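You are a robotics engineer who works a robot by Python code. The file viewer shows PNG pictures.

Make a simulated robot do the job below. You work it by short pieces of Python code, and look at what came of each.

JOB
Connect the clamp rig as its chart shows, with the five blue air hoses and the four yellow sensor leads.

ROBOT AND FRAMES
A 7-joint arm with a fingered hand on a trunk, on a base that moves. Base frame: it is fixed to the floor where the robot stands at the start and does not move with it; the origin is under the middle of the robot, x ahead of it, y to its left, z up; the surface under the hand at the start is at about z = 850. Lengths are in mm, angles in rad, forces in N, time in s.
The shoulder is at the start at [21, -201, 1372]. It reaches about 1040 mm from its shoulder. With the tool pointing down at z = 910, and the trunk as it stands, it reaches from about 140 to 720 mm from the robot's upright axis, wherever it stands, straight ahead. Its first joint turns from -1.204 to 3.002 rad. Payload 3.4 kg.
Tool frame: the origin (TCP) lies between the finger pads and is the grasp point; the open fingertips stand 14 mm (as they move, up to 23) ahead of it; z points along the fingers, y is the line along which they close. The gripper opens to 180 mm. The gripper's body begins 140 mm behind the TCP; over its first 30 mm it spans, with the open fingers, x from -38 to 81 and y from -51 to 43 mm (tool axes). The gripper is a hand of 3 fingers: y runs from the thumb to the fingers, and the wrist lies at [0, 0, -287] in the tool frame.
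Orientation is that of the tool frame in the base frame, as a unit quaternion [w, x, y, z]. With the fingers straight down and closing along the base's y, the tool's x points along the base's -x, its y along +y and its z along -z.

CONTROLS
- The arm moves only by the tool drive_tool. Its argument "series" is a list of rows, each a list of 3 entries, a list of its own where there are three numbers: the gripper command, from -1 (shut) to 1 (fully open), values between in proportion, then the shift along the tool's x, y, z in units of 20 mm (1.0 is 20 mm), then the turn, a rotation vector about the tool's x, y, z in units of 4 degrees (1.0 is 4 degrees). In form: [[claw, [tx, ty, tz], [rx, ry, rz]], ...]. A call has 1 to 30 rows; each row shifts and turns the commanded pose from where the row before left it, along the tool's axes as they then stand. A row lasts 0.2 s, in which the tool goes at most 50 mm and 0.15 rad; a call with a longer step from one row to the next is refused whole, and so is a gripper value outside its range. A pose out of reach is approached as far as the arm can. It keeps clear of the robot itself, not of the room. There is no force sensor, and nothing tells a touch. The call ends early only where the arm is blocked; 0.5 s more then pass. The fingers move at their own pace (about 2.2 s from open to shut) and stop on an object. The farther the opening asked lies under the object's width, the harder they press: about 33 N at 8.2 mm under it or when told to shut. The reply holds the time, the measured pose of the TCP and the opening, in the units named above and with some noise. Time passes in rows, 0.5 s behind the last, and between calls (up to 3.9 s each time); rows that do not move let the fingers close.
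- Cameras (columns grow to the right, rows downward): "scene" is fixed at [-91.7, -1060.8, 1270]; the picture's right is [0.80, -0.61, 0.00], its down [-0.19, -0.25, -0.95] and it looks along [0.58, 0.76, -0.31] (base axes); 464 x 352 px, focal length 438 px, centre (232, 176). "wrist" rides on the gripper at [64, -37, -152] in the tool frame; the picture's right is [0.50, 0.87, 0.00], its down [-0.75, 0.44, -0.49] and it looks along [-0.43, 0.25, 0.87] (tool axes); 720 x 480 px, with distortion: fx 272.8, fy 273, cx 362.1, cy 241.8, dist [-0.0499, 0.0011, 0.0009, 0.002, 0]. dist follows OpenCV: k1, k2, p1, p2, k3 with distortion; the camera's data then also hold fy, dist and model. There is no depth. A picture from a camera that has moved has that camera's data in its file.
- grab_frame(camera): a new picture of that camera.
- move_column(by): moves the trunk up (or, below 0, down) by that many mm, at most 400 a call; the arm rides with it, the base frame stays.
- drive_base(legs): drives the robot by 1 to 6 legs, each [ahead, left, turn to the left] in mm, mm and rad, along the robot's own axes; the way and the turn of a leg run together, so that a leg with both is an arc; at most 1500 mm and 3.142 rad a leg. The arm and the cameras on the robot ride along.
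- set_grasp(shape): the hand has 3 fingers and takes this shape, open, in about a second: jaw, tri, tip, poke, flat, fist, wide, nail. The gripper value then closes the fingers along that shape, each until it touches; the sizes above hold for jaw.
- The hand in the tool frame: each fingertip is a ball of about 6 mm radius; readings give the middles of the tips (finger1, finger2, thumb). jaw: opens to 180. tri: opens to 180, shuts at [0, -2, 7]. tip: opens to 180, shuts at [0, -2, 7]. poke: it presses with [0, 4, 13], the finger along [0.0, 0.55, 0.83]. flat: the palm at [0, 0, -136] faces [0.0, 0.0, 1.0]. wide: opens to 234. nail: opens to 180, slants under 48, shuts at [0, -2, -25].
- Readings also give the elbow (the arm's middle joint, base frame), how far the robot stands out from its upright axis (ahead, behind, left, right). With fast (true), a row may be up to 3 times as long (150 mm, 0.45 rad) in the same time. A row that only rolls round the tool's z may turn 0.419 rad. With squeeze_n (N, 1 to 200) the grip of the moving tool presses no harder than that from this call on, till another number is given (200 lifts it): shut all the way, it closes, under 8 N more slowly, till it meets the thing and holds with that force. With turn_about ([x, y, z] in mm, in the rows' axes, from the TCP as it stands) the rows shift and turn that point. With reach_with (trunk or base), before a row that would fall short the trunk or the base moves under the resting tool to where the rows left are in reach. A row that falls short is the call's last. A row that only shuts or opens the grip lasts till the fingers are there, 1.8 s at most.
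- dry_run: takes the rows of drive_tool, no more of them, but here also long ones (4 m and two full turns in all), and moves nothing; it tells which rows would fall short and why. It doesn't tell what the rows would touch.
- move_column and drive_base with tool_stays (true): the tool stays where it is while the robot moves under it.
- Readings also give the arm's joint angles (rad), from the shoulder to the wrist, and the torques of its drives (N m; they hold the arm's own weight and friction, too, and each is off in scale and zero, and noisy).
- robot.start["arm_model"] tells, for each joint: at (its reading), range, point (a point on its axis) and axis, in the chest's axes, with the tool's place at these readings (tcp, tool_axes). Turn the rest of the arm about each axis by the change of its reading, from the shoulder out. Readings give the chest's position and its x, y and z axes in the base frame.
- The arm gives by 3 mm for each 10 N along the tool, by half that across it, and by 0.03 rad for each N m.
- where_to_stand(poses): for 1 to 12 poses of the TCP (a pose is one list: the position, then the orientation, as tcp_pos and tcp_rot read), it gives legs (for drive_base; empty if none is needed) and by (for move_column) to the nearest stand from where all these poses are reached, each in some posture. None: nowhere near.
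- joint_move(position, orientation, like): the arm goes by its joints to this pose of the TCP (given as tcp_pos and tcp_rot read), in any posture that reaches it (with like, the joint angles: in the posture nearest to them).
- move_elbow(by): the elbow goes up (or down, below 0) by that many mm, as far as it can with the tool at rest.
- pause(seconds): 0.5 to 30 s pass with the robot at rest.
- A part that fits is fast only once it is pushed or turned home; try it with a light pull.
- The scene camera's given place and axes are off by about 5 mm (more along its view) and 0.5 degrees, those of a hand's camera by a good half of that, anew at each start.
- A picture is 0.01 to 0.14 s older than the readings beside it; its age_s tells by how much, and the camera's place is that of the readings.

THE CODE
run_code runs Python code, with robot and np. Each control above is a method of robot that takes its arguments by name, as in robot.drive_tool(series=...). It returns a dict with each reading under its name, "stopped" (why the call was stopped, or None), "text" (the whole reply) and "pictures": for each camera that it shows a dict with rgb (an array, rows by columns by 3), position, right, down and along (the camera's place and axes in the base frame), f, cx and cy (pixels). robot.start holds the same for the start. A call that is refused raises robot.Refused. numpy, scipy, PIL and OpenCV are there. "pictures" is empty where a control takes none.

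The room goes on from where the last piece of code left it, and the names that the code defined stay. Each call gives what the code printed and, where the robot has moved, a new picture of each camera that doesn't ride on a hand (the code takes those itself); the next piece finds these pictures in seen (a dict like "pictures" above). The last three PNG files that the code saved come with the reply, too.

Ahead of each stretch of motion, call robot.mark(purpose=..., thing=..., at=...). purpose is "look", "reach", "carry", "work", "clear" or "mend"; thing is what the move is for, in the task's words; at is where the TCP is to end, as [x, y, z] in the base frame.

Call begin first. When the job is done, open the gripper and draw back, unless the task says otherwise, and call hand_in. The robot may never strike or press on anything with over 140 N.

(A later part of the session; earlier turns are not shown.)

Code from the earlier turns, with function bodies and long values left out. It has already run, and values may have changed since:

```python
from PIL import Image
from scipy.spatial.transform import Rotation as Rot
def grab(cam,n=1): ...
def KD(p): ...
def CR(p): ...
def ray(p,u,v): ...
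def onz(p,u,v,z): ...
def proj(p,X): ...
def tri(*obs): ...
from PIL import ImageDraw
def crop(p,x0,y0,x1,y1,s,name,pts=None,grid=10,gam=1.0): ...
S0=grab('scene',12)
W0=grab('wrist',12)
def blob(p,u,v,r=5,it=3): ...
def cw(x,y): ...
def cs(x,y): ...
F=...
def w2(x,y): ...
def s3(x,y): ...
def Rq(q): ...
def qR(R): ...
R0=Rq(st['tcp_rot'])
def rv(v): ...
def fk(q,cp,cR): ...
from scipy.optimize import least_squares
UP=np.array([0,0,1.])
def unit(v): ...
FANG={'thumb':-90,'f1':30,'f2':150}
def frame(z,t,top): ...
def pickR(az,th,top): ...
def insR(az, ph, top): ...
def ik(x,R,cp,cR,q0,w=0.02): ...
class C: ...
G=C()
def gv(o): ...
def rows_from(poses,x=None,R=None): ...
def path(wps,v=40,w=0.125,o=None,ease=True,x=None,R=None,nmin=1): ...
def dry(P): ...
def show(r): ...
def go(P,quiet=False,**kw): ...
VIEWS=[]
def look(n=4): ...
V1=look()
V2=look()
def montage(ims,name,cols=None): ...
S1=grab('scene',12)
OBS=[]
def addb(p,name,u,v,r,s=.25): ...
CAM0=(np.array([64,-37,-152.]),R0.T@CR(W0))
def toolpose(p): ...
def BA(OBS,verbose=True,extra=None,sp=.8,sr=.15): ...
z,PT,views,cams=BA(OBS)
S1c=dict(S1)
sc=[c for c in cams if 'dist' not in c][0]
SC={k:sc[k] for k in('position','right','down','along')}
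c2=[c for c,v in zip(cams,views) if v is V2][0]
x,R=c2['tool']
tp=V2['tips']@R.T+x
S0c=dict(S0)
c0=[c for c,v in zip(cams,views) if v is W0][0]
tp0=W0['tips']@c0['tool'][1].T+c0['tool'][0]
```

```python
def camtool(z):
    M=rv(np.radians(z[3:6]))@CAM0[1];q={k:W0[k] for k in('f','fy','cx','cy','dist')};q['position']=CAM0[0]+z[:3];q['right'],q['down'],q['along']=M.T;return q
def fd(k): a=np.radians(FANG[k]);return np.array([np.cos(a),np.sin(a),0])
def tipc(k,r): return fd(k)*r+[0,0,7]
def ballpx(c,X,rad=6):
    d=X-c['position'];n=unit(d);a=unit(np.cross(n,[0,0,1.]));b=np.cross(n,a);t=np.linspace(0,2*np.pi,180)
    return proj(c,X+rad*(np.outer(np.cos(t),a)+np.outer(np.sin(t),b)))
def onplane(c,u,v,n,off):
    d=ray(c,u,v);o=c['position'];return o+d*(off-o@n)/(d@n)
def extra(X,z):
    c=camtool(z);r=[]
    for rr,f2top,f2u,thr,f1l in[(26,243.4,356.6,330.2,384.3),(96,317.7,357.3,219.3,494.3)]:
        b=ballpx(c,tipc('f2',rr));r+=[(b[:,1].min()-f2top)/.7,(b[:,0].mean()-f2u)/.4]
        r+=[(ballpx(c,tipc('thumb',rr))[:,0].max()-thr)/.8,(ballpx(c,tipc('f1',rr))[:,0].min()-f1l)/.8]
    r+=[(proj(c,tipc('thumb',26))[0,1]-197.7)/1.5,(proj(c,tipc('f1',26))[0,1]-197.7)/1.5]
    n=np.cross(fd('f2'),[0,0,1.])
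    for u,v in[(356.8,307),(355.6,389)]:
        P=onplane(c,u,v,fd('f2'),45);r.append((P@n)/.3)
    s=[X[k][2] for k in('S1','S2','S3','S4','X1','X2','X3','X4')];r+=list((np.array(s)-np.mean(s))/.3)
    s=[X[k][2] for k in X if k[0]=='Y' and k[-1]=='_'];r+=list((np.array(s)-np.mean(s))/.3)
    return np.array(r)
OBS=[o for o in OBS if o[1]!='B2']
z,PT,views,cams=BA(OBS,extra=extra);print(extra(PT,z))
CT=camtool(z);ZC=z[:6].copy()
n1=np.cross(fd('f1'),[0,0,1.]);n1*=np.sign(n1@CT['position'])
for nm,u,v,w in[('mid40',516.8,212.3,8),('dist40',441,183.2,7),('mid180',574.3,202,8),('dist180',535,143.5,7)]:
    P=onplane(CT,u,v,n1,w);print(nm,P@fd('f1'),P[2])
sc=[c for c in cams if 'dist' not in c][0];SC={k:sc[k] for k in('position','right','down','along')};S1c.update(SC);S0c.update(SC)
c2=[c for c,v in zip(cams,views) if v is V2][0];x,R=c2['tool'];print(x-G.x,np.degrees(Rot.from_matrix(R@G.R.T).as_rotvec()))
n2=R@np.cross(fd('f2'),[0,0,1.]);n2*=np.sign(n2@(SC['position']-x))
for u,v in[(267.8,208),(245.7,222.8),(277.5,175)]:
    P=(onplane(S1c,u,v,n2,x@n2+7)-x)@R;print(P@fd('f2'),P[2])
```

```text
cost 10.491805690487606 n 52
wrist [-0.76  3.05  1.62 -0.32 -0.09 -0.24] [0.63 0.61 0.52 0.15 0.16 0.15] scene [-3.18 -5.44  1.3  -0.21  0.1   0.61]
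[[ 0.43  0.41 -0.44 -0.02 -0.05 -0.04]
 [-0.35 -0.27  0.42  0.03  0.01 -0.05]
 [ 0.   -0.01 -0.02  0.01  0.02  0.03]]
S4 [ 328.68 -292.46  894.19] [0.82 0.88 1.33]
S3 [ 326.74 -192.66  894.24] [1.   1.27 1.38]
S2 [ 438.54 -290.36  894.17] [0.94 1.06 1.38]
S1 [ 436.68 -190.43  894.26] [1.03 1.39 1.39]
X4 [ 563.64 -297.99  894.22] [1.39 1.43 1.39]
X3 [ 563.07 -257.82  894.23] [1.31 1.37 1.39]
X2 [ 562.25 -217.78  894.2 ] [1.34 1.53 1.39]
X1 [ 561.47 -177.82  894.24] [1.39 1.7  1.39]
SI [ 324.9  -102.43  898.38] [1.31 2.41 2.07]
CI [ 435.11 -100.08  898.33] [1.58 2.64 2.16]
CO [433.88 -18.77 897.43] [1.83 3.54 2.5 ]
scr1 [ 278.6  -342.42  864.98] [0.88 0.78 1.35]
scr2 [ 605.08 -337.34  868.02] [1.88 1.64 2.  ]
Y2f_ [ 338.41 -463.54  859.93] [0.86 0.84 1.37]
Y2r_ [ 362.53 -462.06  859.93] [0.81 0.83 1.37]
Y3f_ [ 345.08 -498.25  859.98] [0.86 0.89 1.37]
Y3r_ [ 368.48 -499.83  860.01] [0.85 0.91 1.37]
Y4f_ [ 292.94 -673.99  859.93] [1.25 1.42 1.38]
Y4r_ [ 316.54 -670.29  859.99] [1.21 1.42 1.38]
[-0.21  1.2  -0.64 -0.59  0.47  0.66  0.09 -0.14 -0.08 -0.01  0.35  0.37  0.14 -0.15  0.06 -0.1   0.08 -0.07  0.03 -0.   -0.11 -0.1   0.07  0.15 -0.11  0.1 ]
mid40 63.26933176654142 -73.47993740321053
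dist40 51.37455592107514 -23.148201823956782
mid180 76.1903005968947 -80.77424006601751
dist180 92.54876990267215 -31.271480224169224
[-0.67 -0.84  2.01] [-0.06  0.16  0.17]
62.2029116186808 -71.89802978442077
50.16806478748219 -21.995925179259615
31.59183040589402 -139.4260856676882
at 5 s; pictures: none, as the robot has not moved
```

```python
def cal(p):
    """wrist picture with the calibrated mount"""
    q=dict(p);x,R=toolpose(p);q['tool']=(x,R);q['position']=x+R@CT['position'];M=R@CR(CT);q['right'],q['down'],q['along']=M.T;return q
def calS(p): q=dict(p);q.update(SC);return q
LK=(73.,51.7,38.5);FB=np.array([32.,-139.])
def fingerpts(r,zt=7.):
    def pts(a):
        an=[a[0],a[0]-a[1],a[0]-1.7*a[1]];P=[FB]
        for l,t in zip(LK,an):P.append(P[-1]+l*np.array([np.sin(t),np.cos(t)]))
        return np.array(P)
    s=least_squares(lambda a:pts(a)[-1]-[r,zt],[.4,.6]);return pts(s.x)
_fc={}
def handpts(rs):
    """sample spheres (tool frame): centre, radius"""
    if np.isscalar(rs): rs=(rs,)*3
    key=tuple(np.round(rs,1))
    if key in _fc:return _fc[key]
    out=[]
    for k,r in zip(('f1','f2','thumb'),rs):
        P=fingerpts(r)
        for i,(ra,rb) in enumerate([(8.5,8),(7.5,7),(7,6.4)]):
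            for t in np.linspace(0,1,14):
                q=P[i]*(1-t)+P[i+1]*t;out.append(np.r_[fd(k)*q[0]+[0,0,q[1]],ra*(1-t)+rb*t])
    for zz in(-175,-200,-230,-260,-287):out.append([0,0,zz,48])
    for k in FANG: out.append(np.r_[fd(k)*32+[0,0,-155],18])
    out.append([66,-38,-160,18]);out.append([48,-28,-170,12])
    _fc[key]=np.array(out);return _fc[key]
def segd(P,a,b):
    a=np.array(a,float);b=np.array(b,float);t=np.clip((P-a)@(b-a)/((b-a)@(b-a)),0,1);return np.linalg.norm(P-a-t[:,None]*(b-a),axis=1)
TZ=853.;PR=7.;TR=6.4
def grasp(front,rear,th,top='thumb',back=5.5,dpsi=0,zax=None,pr=7.):
    d=front-rear;az=np.degrees(np.arctan2(d[1],d[0]))+dpsi;R=pickR(az,th,top);rf=(pr+TR)/np.cos(np.pi/6)
    pinch=rear+unit(d)*back
    if zax is not None:pinch[2]=zax
    return pinch-R@(-fd(top)*rf/2+[0,0,7]),R
c0=[c for c,v in zip(cams,views) if v is W0][0]
f1_=onz(c0,396.6,123.3,860);r1_=onz(c0,389.6,137.5,860);print(f1_,r1_,np.linalg.norm(f1_-r1_))
print(onz(c2,388.5,181.8,860),f1_+unit(f1_-r1_)*12,onz(c2,421.5,211.5,857),onz(c0,380,158,856))
for th in(32,38,42,45):
    Xg,Rg=grasp(f1_,r1_,th);H=handpts(21);Pw=H[:,:3]@Rg.T+Xg+UP*2.3;d2=unit(PT['Y2f_']-PT['Y2r_'])
    print(th,Xg,'table',(Pw[:,2]-H[:,3]).min()-TZ,'Y2 body',(segd(Pw,PT['Y2f_'],PT['Y2r_'])-H[:,3]-7).min(),'pin',(segd(Pw,PT['Y2f_'],PT['Y2f_']+d2*10)-H[:,3]-5).min())
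```

```text
[ 273.61 -432.86  860.  ] [ 297.18 -430.7   860.  ] 23.66711596820582
[ 266.26 -432.75  860.  ] [ 261.66 -433.95  860.  ] [ 315.57 -429.81  857.  ] [ 333.26 -426.04  856.  ]
32 [ 293.53 -431.03  870.27] table 0.5564136648198428 Y2 body -3.822205368848074 pin -6.129693625668674
38 [ 292.45 -431.13  870.41] table 0.7223272447661202 Y2 body -0.5472767273470733 pin -3.4733623104262925
42 [ 291.73 -431.2   870.43] table 0.8463145239732057 Y2 body 1.6509203545721913 pin -1.496239314774222
45 [ 291.19 -431.25  870.42] table 0.9459058897570003 Y2 body 3.3654701702954277 pin 0.032754365598870905
at 5 s; pictures: none, as the robot has not moved
```

```python
def circ(c0_,d,r,n=40):
    d=unit(d);a=unit(np.cross(d,[0.3,0.5,0.81]));b=np.cross(d,a);t=np.linspace(0,2*np.pi,n);return c0_+r*(np.outer(np.cos(t),a)+np.outer(np.sin(t),b))
YP=dict(r=7.,L=24.,pr=5.,pL=12.)
def plugl(front,d,D=YP):
    d=unit(d);return [circ(front,d,D['r']),circ(front-d*D['L'],d,D['r']),circ(front+d*D['pL'],d,D['pr'])]
def ov(p,box,s,lines=(),name=None,pts=None,gam=1.,grid=10):
    im=crop(p,*box,s,None,pts=pts,gam=gam,grid=grid);d=ImageDraw.Draw(im);x0,y0=[int(round(t)) for t in box[:2]]
    for L in lines:
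        u=proj(p,L);u=(u-[x0,y0]+.5)*s;d.line([tuple(t) for t in u],fill=(255,0,255))
    if name:im.save(name)
    return im
Xg,Rg=grasp(f1_,r1_,43,dpsi=4)
go(path([(Xg+UP*16,Rg)],v=28,o=29))
V3=cal(look())
ov(V3,(310,140,450,260),9,plugl(f1_,f1_-r1_),'a.png')
crop(V3,0,0,720,480,2,'b.png',grid=50)
```

```text
t 6.5 stop None tcp [ 290.1 -431.9  888.5] err [-1.45 -0.67  2.07] rot err [-0.01 -0.09 -0.11] open 29.9
  tips [[18.5, 10.7, 6.4], [-18.0, 10.0, 7.1], [0.1, -21.3, 6.1]] q [1.438, 1.035, -2.089, 1.73, 1.808, -1.669, 0.501]
at 7 s; pictures: scene, a.png, b.png
```

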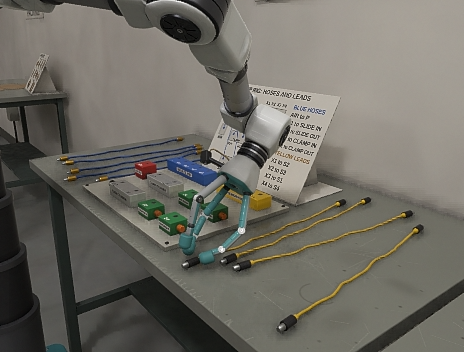

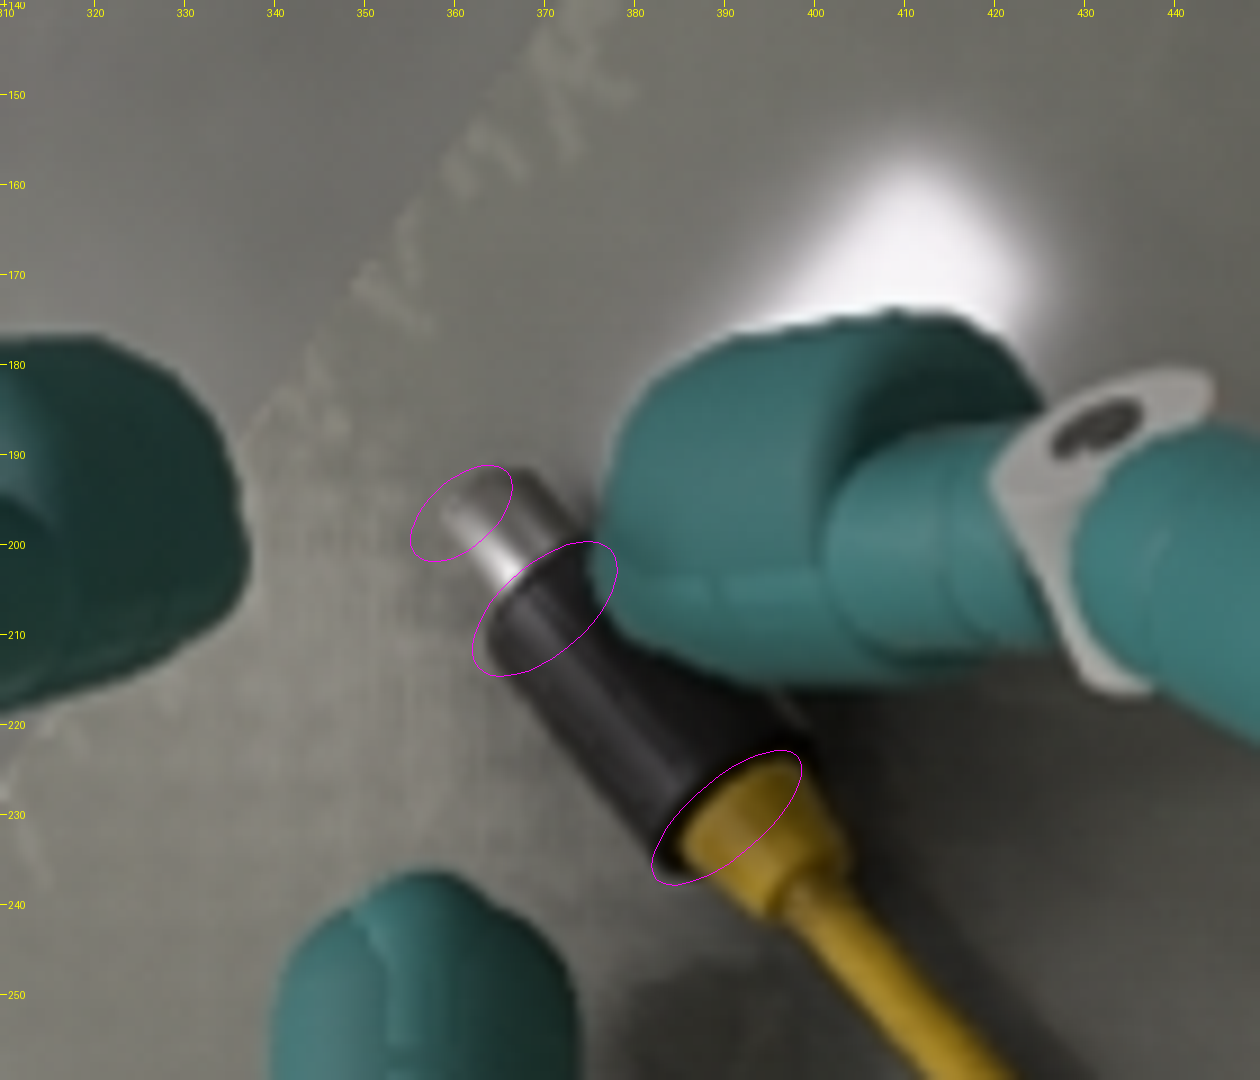

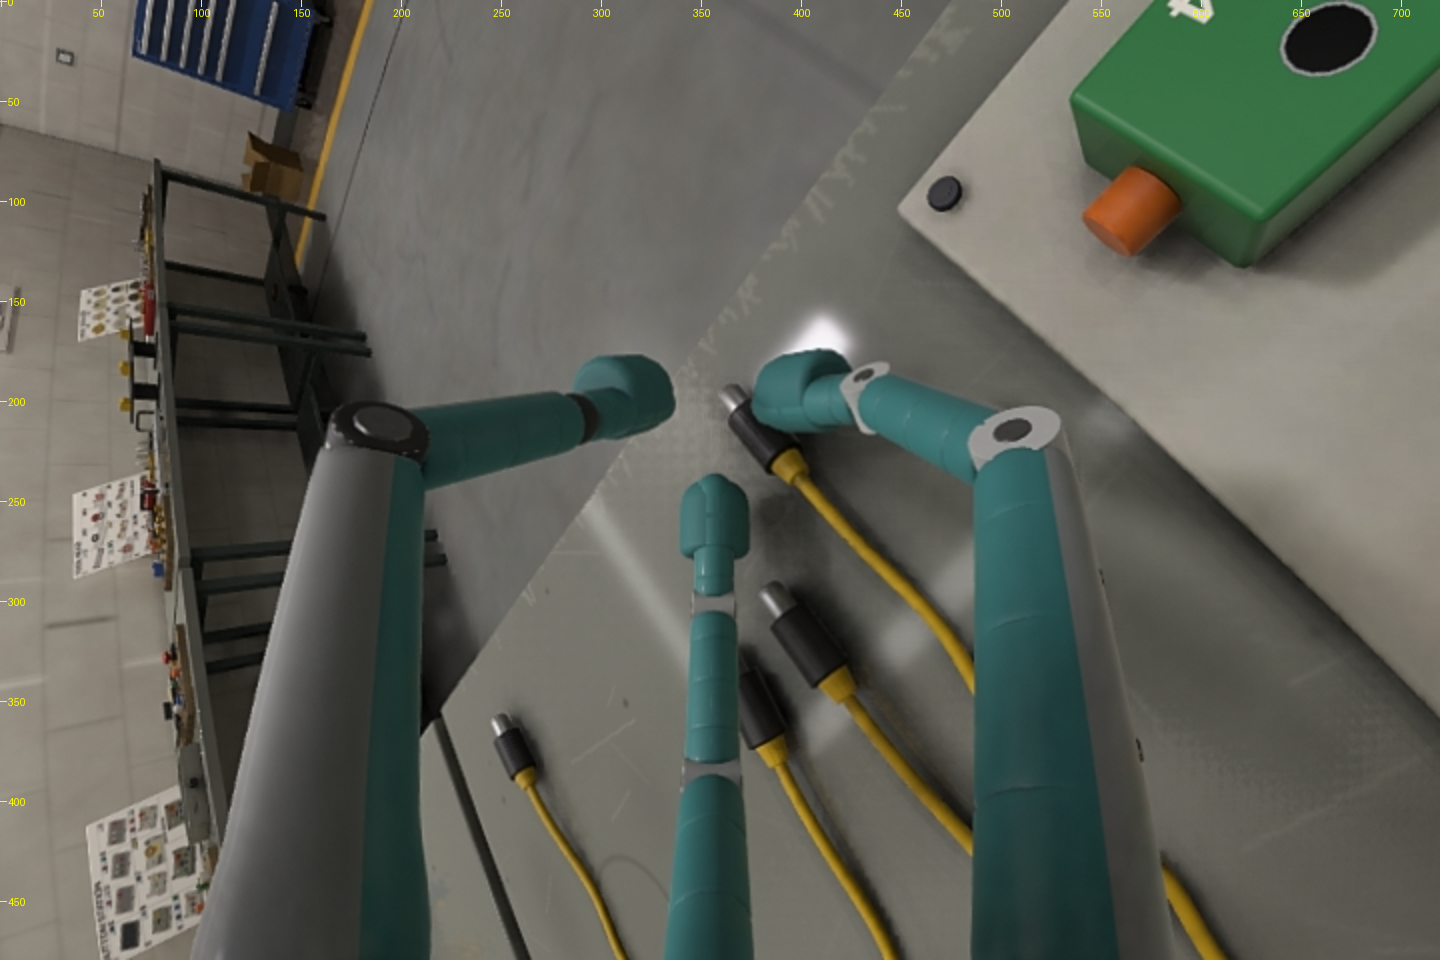

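```python
from scipy.ndimage import map_coordinates, gaussian_filter
def portfit(p,X,rad,search=2.5):
    """centre of the dark port disc: edge points on radial lines, circle fitted in the port's plane. Returns pixel, radius mm, rms, n"""
    g=p['rgb'].astype(float).max(2);X=np.array(X,float);t=np.linspace(0,2*np.pi,48,endpoint=False);D=np.c_[np.cos(t),np.sin(t),0*t]
    # coarse search
    gx=np.arange(-search,search+.01,.5);best=None
    for a in gx:
        for b in gx:
            c=X+[a,b,0];ui=proj(p,c+D[::3]*rad*.8);uo=proj(p,c+D[::3]*rad*1.2)
            s=np.mean(np.minimum(map_coordinates(g,uo.T[::-1],order=1,mode='nearest'),90))-np.mean(map_coordinates(g,ui.T[::-1],order=1,mode='nearest'))
            if best is None or s>best[0]:best=(s,c)
    X=best[1];rs=np.linspace(.5,1.35,35)*rad
    for it in range(2):
        E=[];lo=np.median(map_coordinates(g,proj(p,X+D*rad*.4).T[::-1],order=1,mode='nearest'))
        for d in D:
            v=map_coordinates(g,proj(p,X+rs[:,None]*d).T[::-1],order=1,mode='nearest');hi=v.max()
            if hi-lo<20 or v[0]>lo+.3*(hi-lo):continue
            th=lo+.45*(hi-lo);k=np.argmax(v>th)
            if k>0:E.append(X+d*(rs[k-1]+(th-v[k-1])/(v[k]-v[k-1])*(rs[k]-rs[k-1])))
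        E=np.array(E)
        if len(E)<12:return None
        s=least_squares(lambda a:np.hypot(E[:,0]-a[0],E[:,1]-a[1])-a[2],[X[0],X[1],rad],loss='cauchy',f_scale=.2);X=np.array([s.x[0],s.x[1],X[2]])
    return proj(p,X)[0],s.x[2],np.sqrt(np.mean(s.fun**2)),len(E),X
V3r=VIEWS[-1]
print(portfit(V3,PT['S4'],5.6),portfit(c2,PT['S4'],5.6))
u=portfit(V3,PT['S4'],5.6)[0];OBS.append((V3r,'S4',*u,.3))
montage([crop(V3,455,80,490,112,12,None),crop(V3,370,280,440,360,8,None),crop(V3,235,345,280,400,10,None)],'a.png')
```

```text
(array([663.52,  18.91]), np.float64(5.403029304751245), np.float64(0.054653216824906245), 48, array([ 329.05, -292.14,  894.19])) (array([549.12,  18.27]), np.float64(5.30404433188607), np.float64(0.06842760123285749), 48, array([ 328.58, -292.51,  894.19]))
at 7 s; pictures: a.png
```

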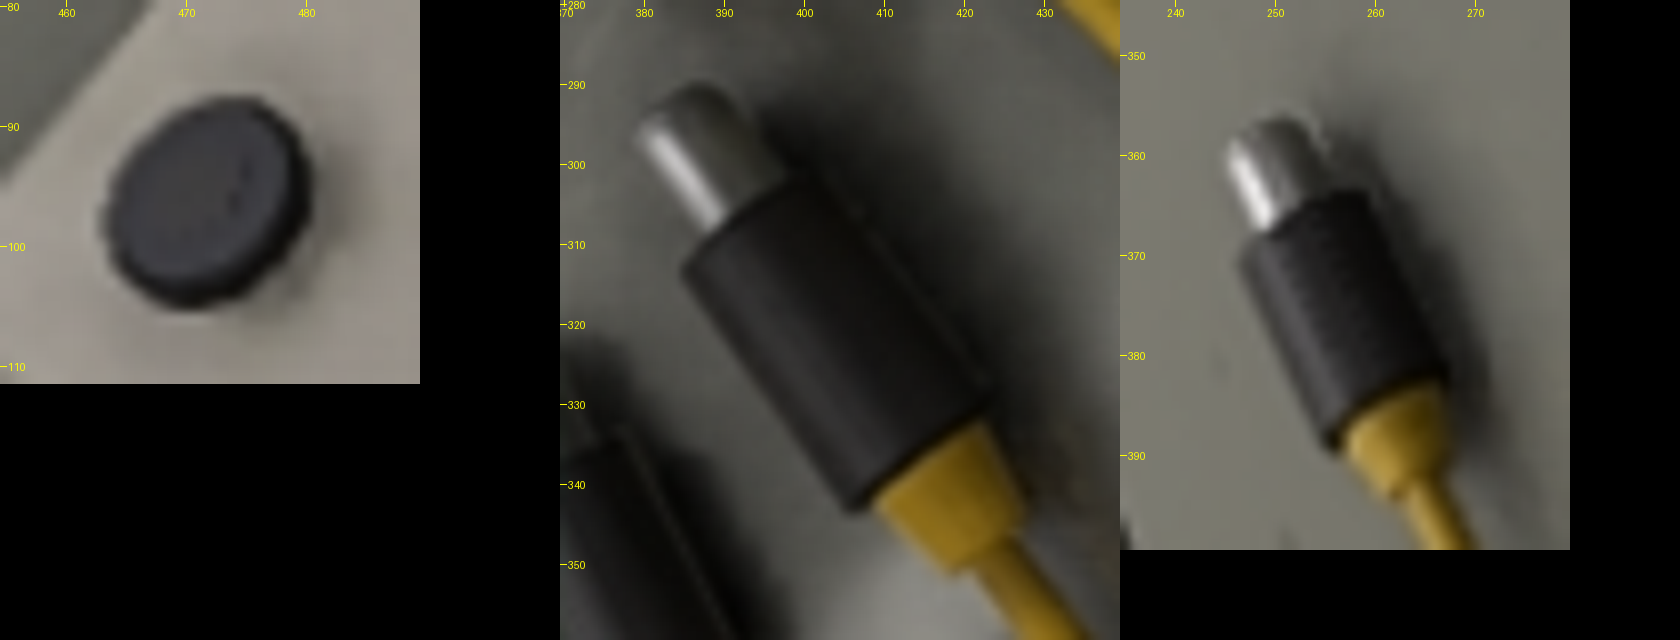

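```python
OBS+=[(V3r,'scr1',471.7,96.3,.5),(V3r,'Y2f_',392.4,307.3,.5),(V3r,'Y2r_',414.9,336.5,.5),(V3r,'Y4f_',252.8,367.3,.6),(V3r,'Y4r_',261.2,386.0,.6),
(V3r,'Y1f_',371.3,206.5,.6),(V3r,'Y1r_',390.8,229.7,.5),(W0,'Y1f_',396.6,123.3,.6),(W0,'Y1r_',389.6,137.5,.6)]
z,PT,views,cams=BA(OBS,extra=extra)
CT=camtool(z);sc=[c for c in cams if 'dist' not in c][0];SC={k:sc[k] for k in('position','right','down','along')}
for c,v in zip(cams,views):
    if 'tool' in c:print(c['tool'][0]-v['cmd'][0],np.degrees(Rot.from_matrix(c['tool'][1]@v['cmd'][1].T).as_rotvec()))
c3=[c for c,v in zip(cams,views) if v is V3r][0]
off=c3['tool'][0]-G.x
Xg,Rg=grasp(PT['Y1f_'],PT['Y1r_'],43,dpsi=4);print(Xg,Xg-off-G.x,np.degrees(Rot.from_matrix(Rg@G.R.T).as_rotvec()))
Rg=G.R.copy()
go(path([(Xg-off+UP*.8,Rg)],v=10,o=29))
V4=cal(look())
go([(G.x-UP*.8,G.R,0.)],squeeze_n=20)
V5=cal(look())
montage([ov(V4,(310,150,430,260),7,plugl(PT['Y1f_'],PT['Y1f_']-PT['Y1r_'])),ov(V5,(310,150,430,260),7,plugl(PT['Y1f_'],PT['Y1f_']-PT['Y1r_']))],'a.png')
```

```text
cost 13.49643738403714 n 62
wrist [-0.73  2.94  1.63 -0.36 -0.09 -0.24] [0.58 0.6  0.5  0.15 0.14 0.14] scene [-3.67 -5.81  1.3  -0.2   0.11  0.59]
[[ 0.44  0.35 -0.42 -0.02 -0.04 -0.05]
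 [-0.39 -0.15  0.35  0.03  0.03 -0.07]
 [ 0.05  0.27 -0.2   0.01  0.03  0.04]
 [-0.01 -0.33  0.23  0.   -0.05  0.02]]
S4 [ 328.8  -292.16  894.01] [0.7  0.76 1.14]
S3 [ 326.85 -192.25  894.06] [0.91 1.11 1.19]
S2 [ 438.68 -290.11  894.  ] [0.84 0.97 1.2 ]
S1 [ 436.89 -190.07  894.08] [0.93 1.25 1.2 ]
X4 [ 563.87 -297.8   894.04] [1.26 1.37 1.2 ]
X3 [ 563.34 -257.6   894.05] [1.15 1.29 1.2 ]
X2 [ 562.56 -217.52  894.02] [1.19 1.43 1.2 ]
X1 [ 561.81 -177.5   894.07] [1.24 1.59 1.2 ]
SI [ 325.02 -101.93  898.24] [1.24 2.27 1.94]
CI [435.35 -99.6  898.17] [1.5  2.52 2.04]
CO [434.16 -18.15 897.28] [1.75 3.41 2.4 ]
scr1 [ 278.59 -342.08  864.71] [0.74 0.65 1.12]
scr2 [ 605.35 -337.16  867.78] [1.77 1.6  1.87]
Y2f_ [ 338.29 -463.67  859.5 ] [0.66 0.72 1.07]
Y2r_ [ 362.08 -461.72  859.36] [0.65 0.71 1.07]
Y3f_ [ 345.05 -498.14  859.5 ] [0.76 0.82 1.07]
Y3r_ [ 368.47 -499.73  859.52] [0.75 0.84 1.08]
Y4f_ [ 293.15 -673.98  859.41] [1.09 1.3  1.08]
Y4r_ [ 316.68 -670.41  859.53] [1.05 1.3  1.08]
Y1f_ [ 273.52 -432.45  859.47] [0.83 0.75 1.07]
Y1r_ [ 297.08 -430.67  859.49] [0.74 0.72 1.07]
[ 0.24 -1.95  0.28] [-0.02 -0.04 -0.05]
[-0.46 -0.17  2.83] [-0.24 -0.15  0.2 ]
[-0.62 -0.56  1.83] [-0.06  0.17  0.17]
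[-1.63 -1.01  2.17] [-0.07 -0.05 -0.06]
[ 291.44 -431.11  869.92] [  1.52   1.13 -18.68] [-0.    0.   -0.92]
t 7.6 stop None tcp [ 292.3 -431.5  869.1] err [-0.77 -1.4   0.55] rot err [-0.04 -0.2  -0.01] open 30.0
  tips [[18.5, 10.7, 6.4], [-17.6, 9.0, 7.0], [0.1, -21.3, 6.1]] q [1.398, 1.007, -2.086, 1.688, 1.798, -1.641, 0.487]
t 9.2 stop None tcp [ 293.2 -430.6  868.2] err [ 0.13 -0.5   0.45] rot err [-0.02  0.06 -0.12] open 11.8
  tips [[12.6, 6.8, 6.9], [-10.9, 5.5, 6.6], [0.5, -7.9, 6.6]] q [1.396, 1.004, -2.086, 1.682, 1.798, -1.639, 0.485]
at 10 s; pictures: scene, a.png
```

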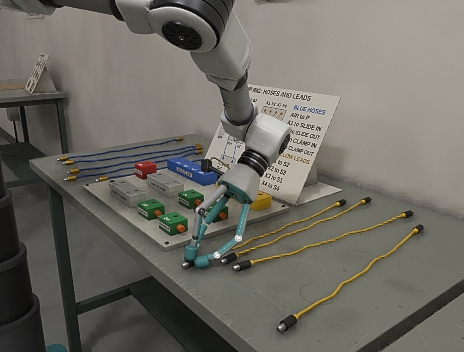

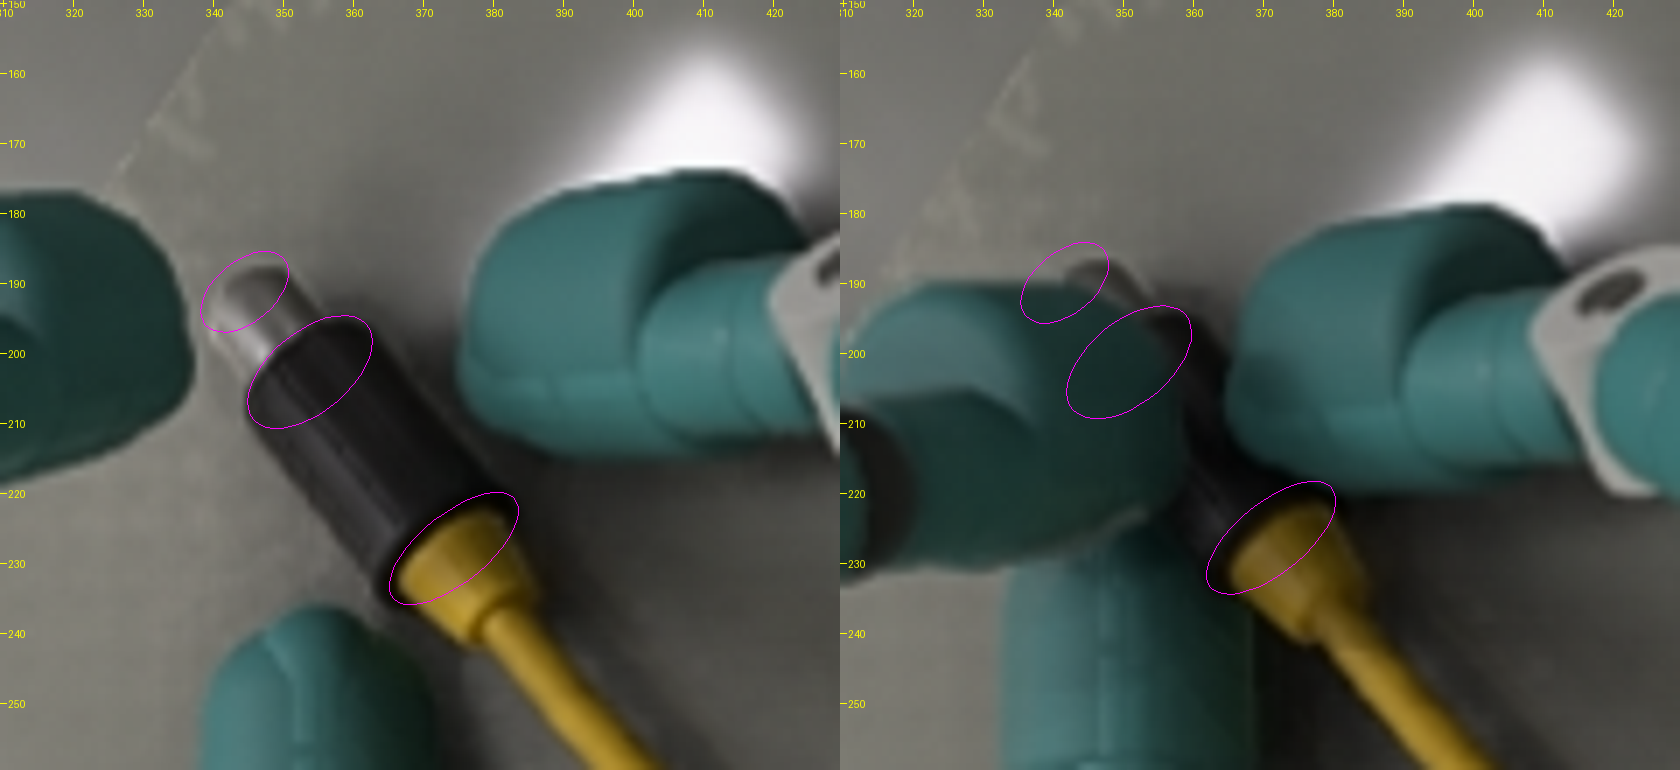

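```python
montage([crop(V4,260,150,500,400,3,None,grid=20,gam=.7),crop(V5,260,150,500,400,3,None,grid=20,gam=.7)],'a.png')
S2=calS(grab('scene',10));crop(S2,165,200,265,280,12,'b.png',gam=.8)
print(V4['tool'][0],V5['tool'][0],G.last['joint torques'],G.log[-3][3]['joint torques'],G.log[-2][3]['joint torques'])
```

```text
[ 290.96 -432.64  869.91] [ 292.93 -431.84  869.07] [15.86, 2.52, 6.6, 0.88, -0.33, -0.28, -0.1] [15.94, 1.8, 6.45, 1.06, -0.29, -0.39, -0.04] [14.83, 1.65, 6.32, 1.19, -0.35, -0.08, -0.12]
at 10 s; pictures: a.png, b.png
```

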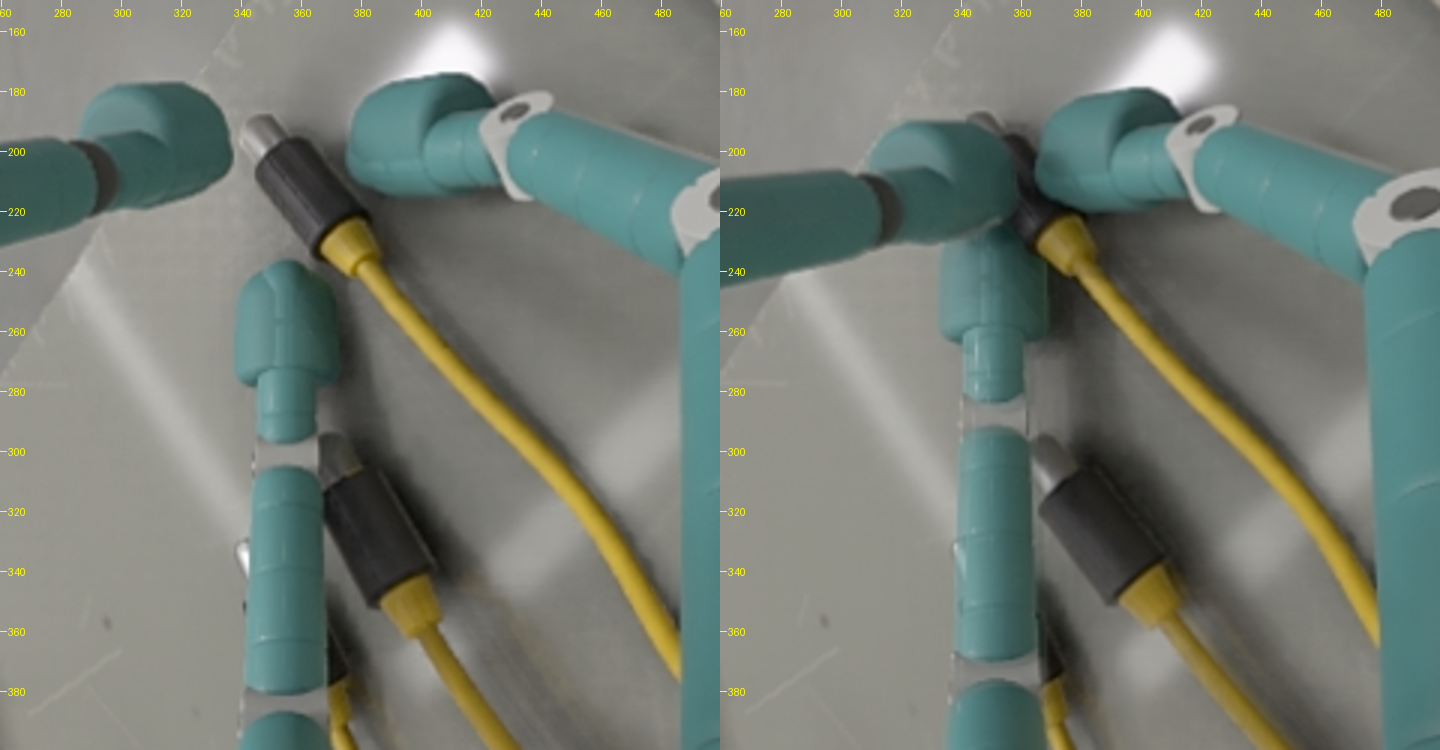

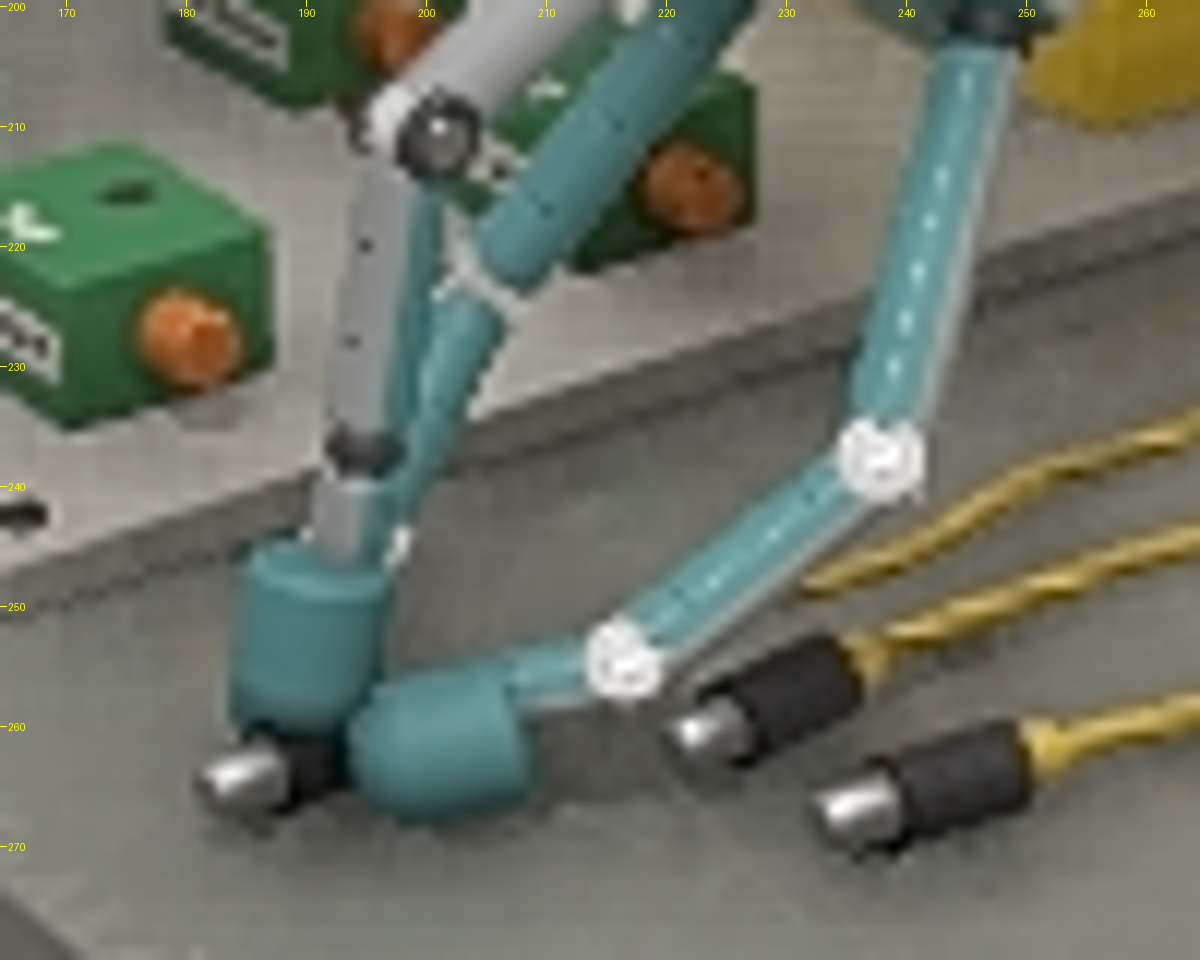

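```python
robot.mark(purpose='carry',thing='yellow sensor lead (first) to S4',at=[329,-292,925])
Xp,Rp=G.x.copy(),G.R.copy()
go(path([(G.x+UP*45,G.R)],v=16,o=0.))
V6=cal(look());S3=calS(grab('scene',10))
montage([crop(V5,310,160,420,260,7,None,gam=.7),crop(V6,310,160,420,260,7,None,gam=.7)],'a.png')
crop(S3,160,185,260,265,12,'b.png',gam=.8)
```

```text
t 11.4 stop None tcp [ 292.4 -429.9  912.4] err [-0.67  0.2  -0.35] rot err [ 0.07 -0.16 -0.14] open 0.1
  tips [[8.4, 0.0, 8.7], [-6.6, 2.8, 8.4], [0.1, 0.2, 6.2]] q [1.45, 1.058, -2.054, 1.758, 1.812, -1.71, 0.517]
at 11 s; pictures: scene, a.png, b.png
```

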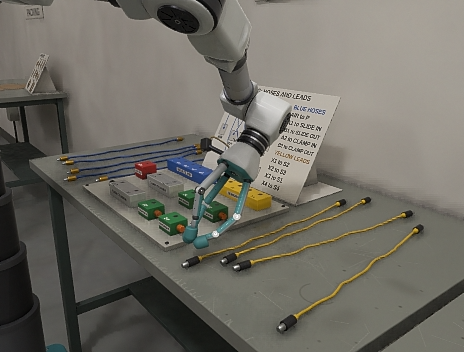

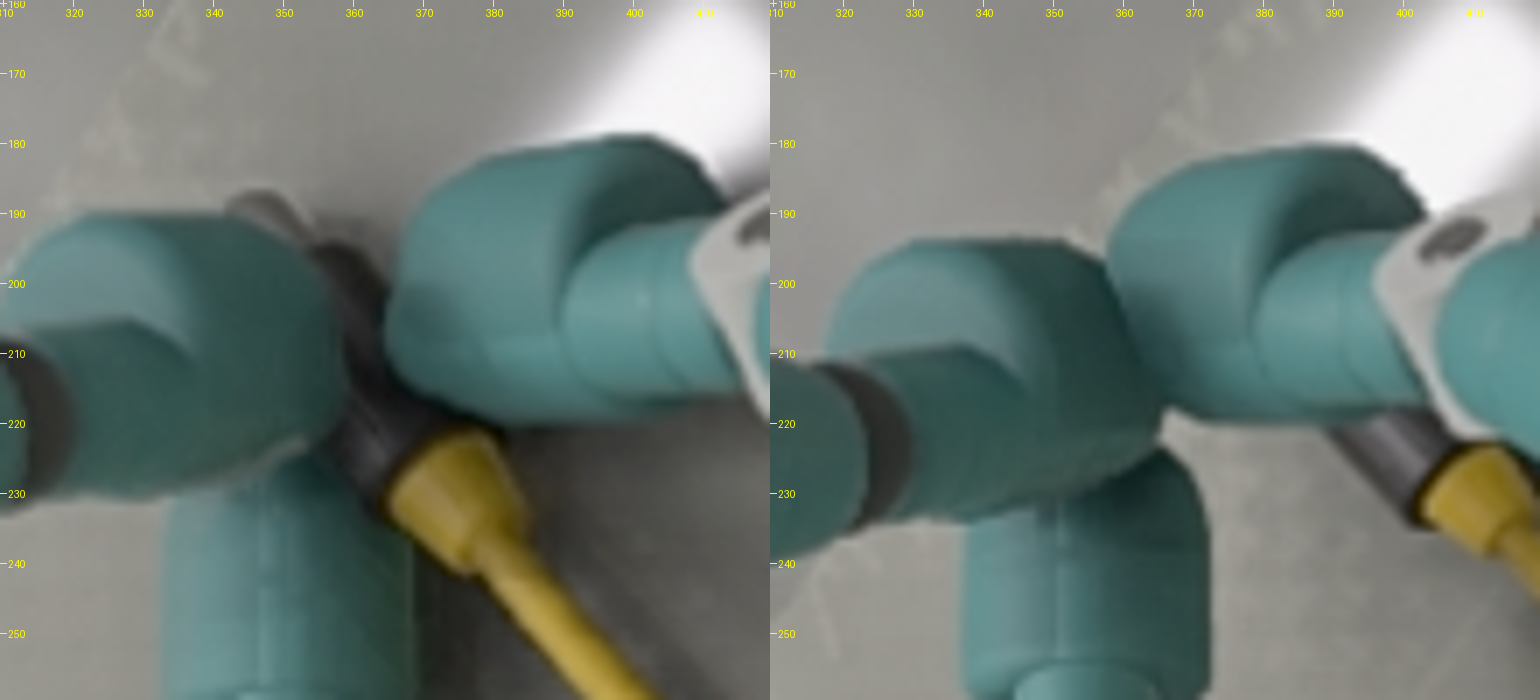

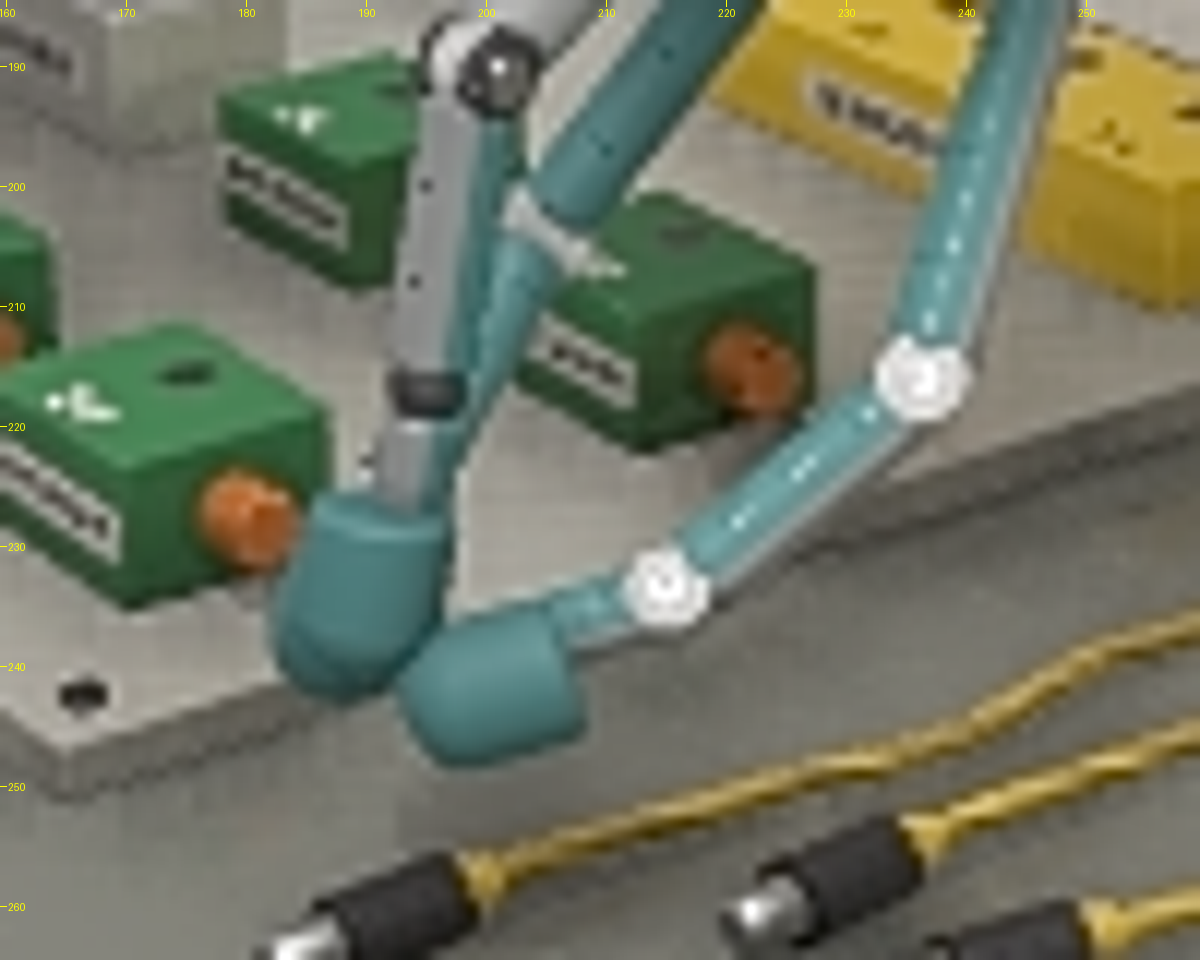

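```python
def tipfrom(u,v,zt=7): return onz(CT,u,v,zt)
print('V4',tipfrom(375+10.4,202.3),tipfrom(355.2,236.2+9.4),tipfrom(337.3-10.6,200.5))
print('V5',tipfrom(364.8+10.4,207.3),tipfrom(349.7,223+9.6),tipfrom(359-10.6,212))
print('V3',tipfrom(375+10.4,202.3),tipfrom(356.7,236.2+9.4))
for r_ in (21.3,):
    for k in FANG: print(k,proj(CT,tipc(k,r_)),tipc(k,r_))
# plug in the tool frame for several table heights
for dz in(0,-2,-4):
    out=[]
    for u,v in[(354.0,203.3),(373.8,228.0)]:
        P=onz(V5,u,v,859.5+dz);out.append((P-V5['tool'][0])@V5['tool'][1])
    print(dz,out,np.linalg.norm(out[0]-out[1]))
    for T in[tipfrom(375.2,207.3),tipfrom(349.7,232.6),tipfrom(348.4,212)]:
        d=unit(out[0]-out[1]);e=T-out[1];s=e@d;e=e-s*d;print('   along',round(s,1),'dist',np.linalg.norm(e).round(1),'up',(V5['tool'][1]@e)[2].round(1))
x,R=V5['tool'];tp=np.array([tipfrom(375.2,207.3),tipfrom(349.7,232.6),tipfrom(348.4,212)])@R.T+x
ov(S2,(170,235,225,280),20,plugl(PT['Y1f_'],PT['Y1f_']-PT['Y1r_']),'a.png',pts=proj(S2,tp),gam=.7)
```

```text
V4 [17.46 10.25  7.  ] [-18.68   9.41   7.  ] [  0.44 -21.5    7.  ]
V5 [11.5   6.56  7.  ] [-11.93   1.47   7.  ] [ 0.4  -6.29  7.  ]
V3 [17.46 10.25  7.  ] [-18.18  10.28   7.  ]
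thumb [[326.68 201.24]] [  0.  -21.3   7. ]
f1 [[386.81 201.3 ]] [18.45 10.65  7.  ]
f2 [[356.98 246.14]] [-18.45  10.65   7.  ]
0 [array([ 3.14, -4.09, 18.42]), array([ 1.05, 11.66,  1.52])] 23.193659830647363
   along 8.4 dist 9.7 up -0.0
   along 9.7 dist 14.4 up 3.7
   along 16.1 dist 9.6 up 9.4
-2 [array([ 2.26, -3.65, 20.88]), array([ 0.14, 12.33,  3.74])] 23.53246062530335
   along 7.3 dist 10.9 up 2.0
   along 8.7 dist 14.1 up 5.7
   along 15.0 dist 11.5 up 11.4
-4 [array([ 1.39, -3.21, 23.35]), array([-0.77, 13.  ,  5.96])] 23.8712614199594
   along 6.2 dist 12.4 up 4.0
   along 7.6 dist 14.2 up 7.7
   along 14.0 dist 13.4 up 13.4
at 11 s; pictures: a.png
```

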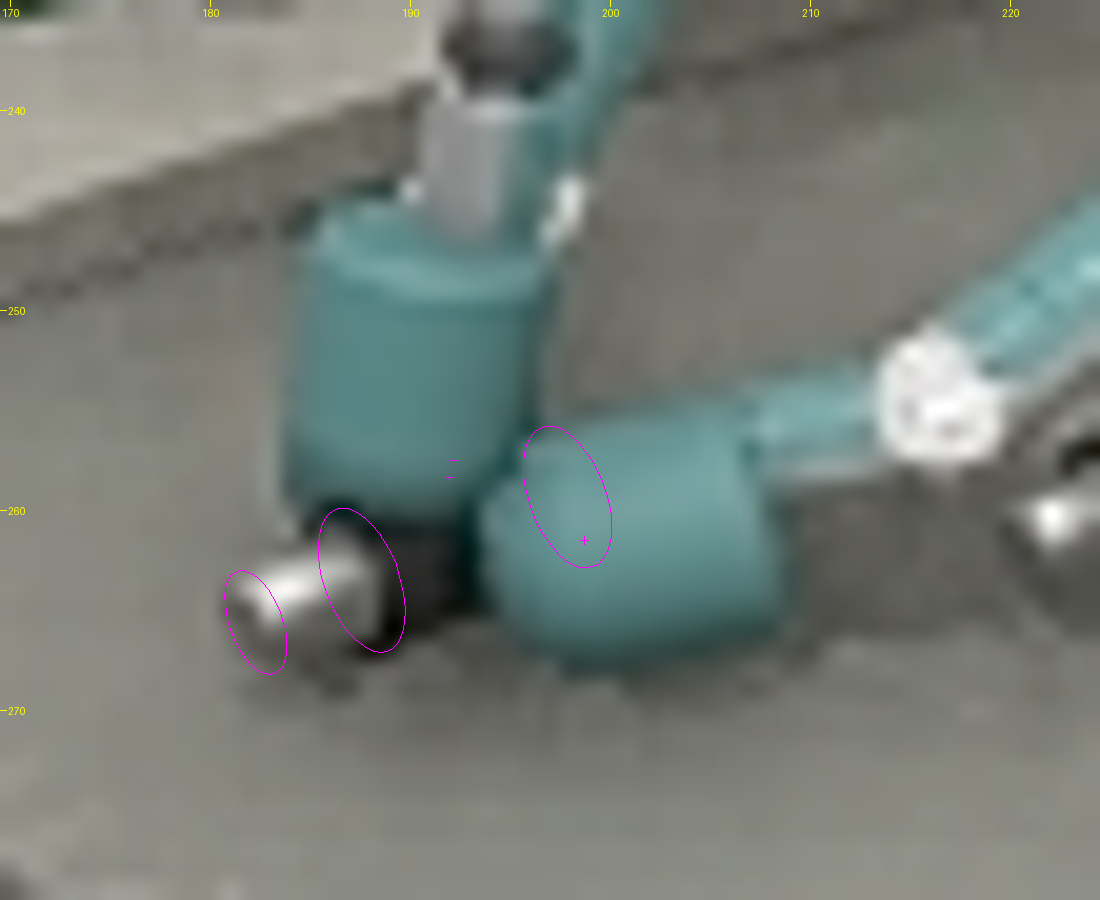

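```python
montage([ov(V4,(330,270,430,380),7,plugl(PT['Y2f_'],PT['Y2f_']-PT['Y2r_']),gam=.6),ov(V5,(330,270,430,380),7,plugl(PT['Y2f_'],PT['Y2f_']-PT['Y2r_']),gam=.6)],'a.png')
crop(V6,0,0,720,480,2,'b.png',grid=50)
x,R=V4['tool'];H=handpts(21.3);Pw=H[:,:3]@R.T+x;d2=unit(PT['Y2f_']-PT['Y2r_'])
dd=segd(Pw,PT['Y2f_'],PT['Y2f_']+d2*12)-H[:,3]-5;print(dd.min(),Pw[dd.argmin()],H[dd.argmin()],fingerpts(21.3))
for V in(V3,V4,V5,V6):
    print(portfit(V,PT['S4'],5.4))
```

```text
-4.896809720708272 [ 323.84 -465.02  866.11] [-37.18  21.46 -17.36   6.91] [[  32.   -139.  ]
 [  60.31  -71.71]
 [  46.86  -21.79]
 [  21.3     7.  ]]
(array([663.51,  18.91]), np.float64(5.411806125659329), np.float64(0.054517553522639046), 48, array([ 329.  , -292.05,  894.01]))
None
None
(array([640.31,  57.99]), np.float64(5.441915099027556), np.float64(0.050957431622073474), 48, array([ 327.87, -292.3 ,  894.01]))
at 11 s; pictures: a.png, b.png
```

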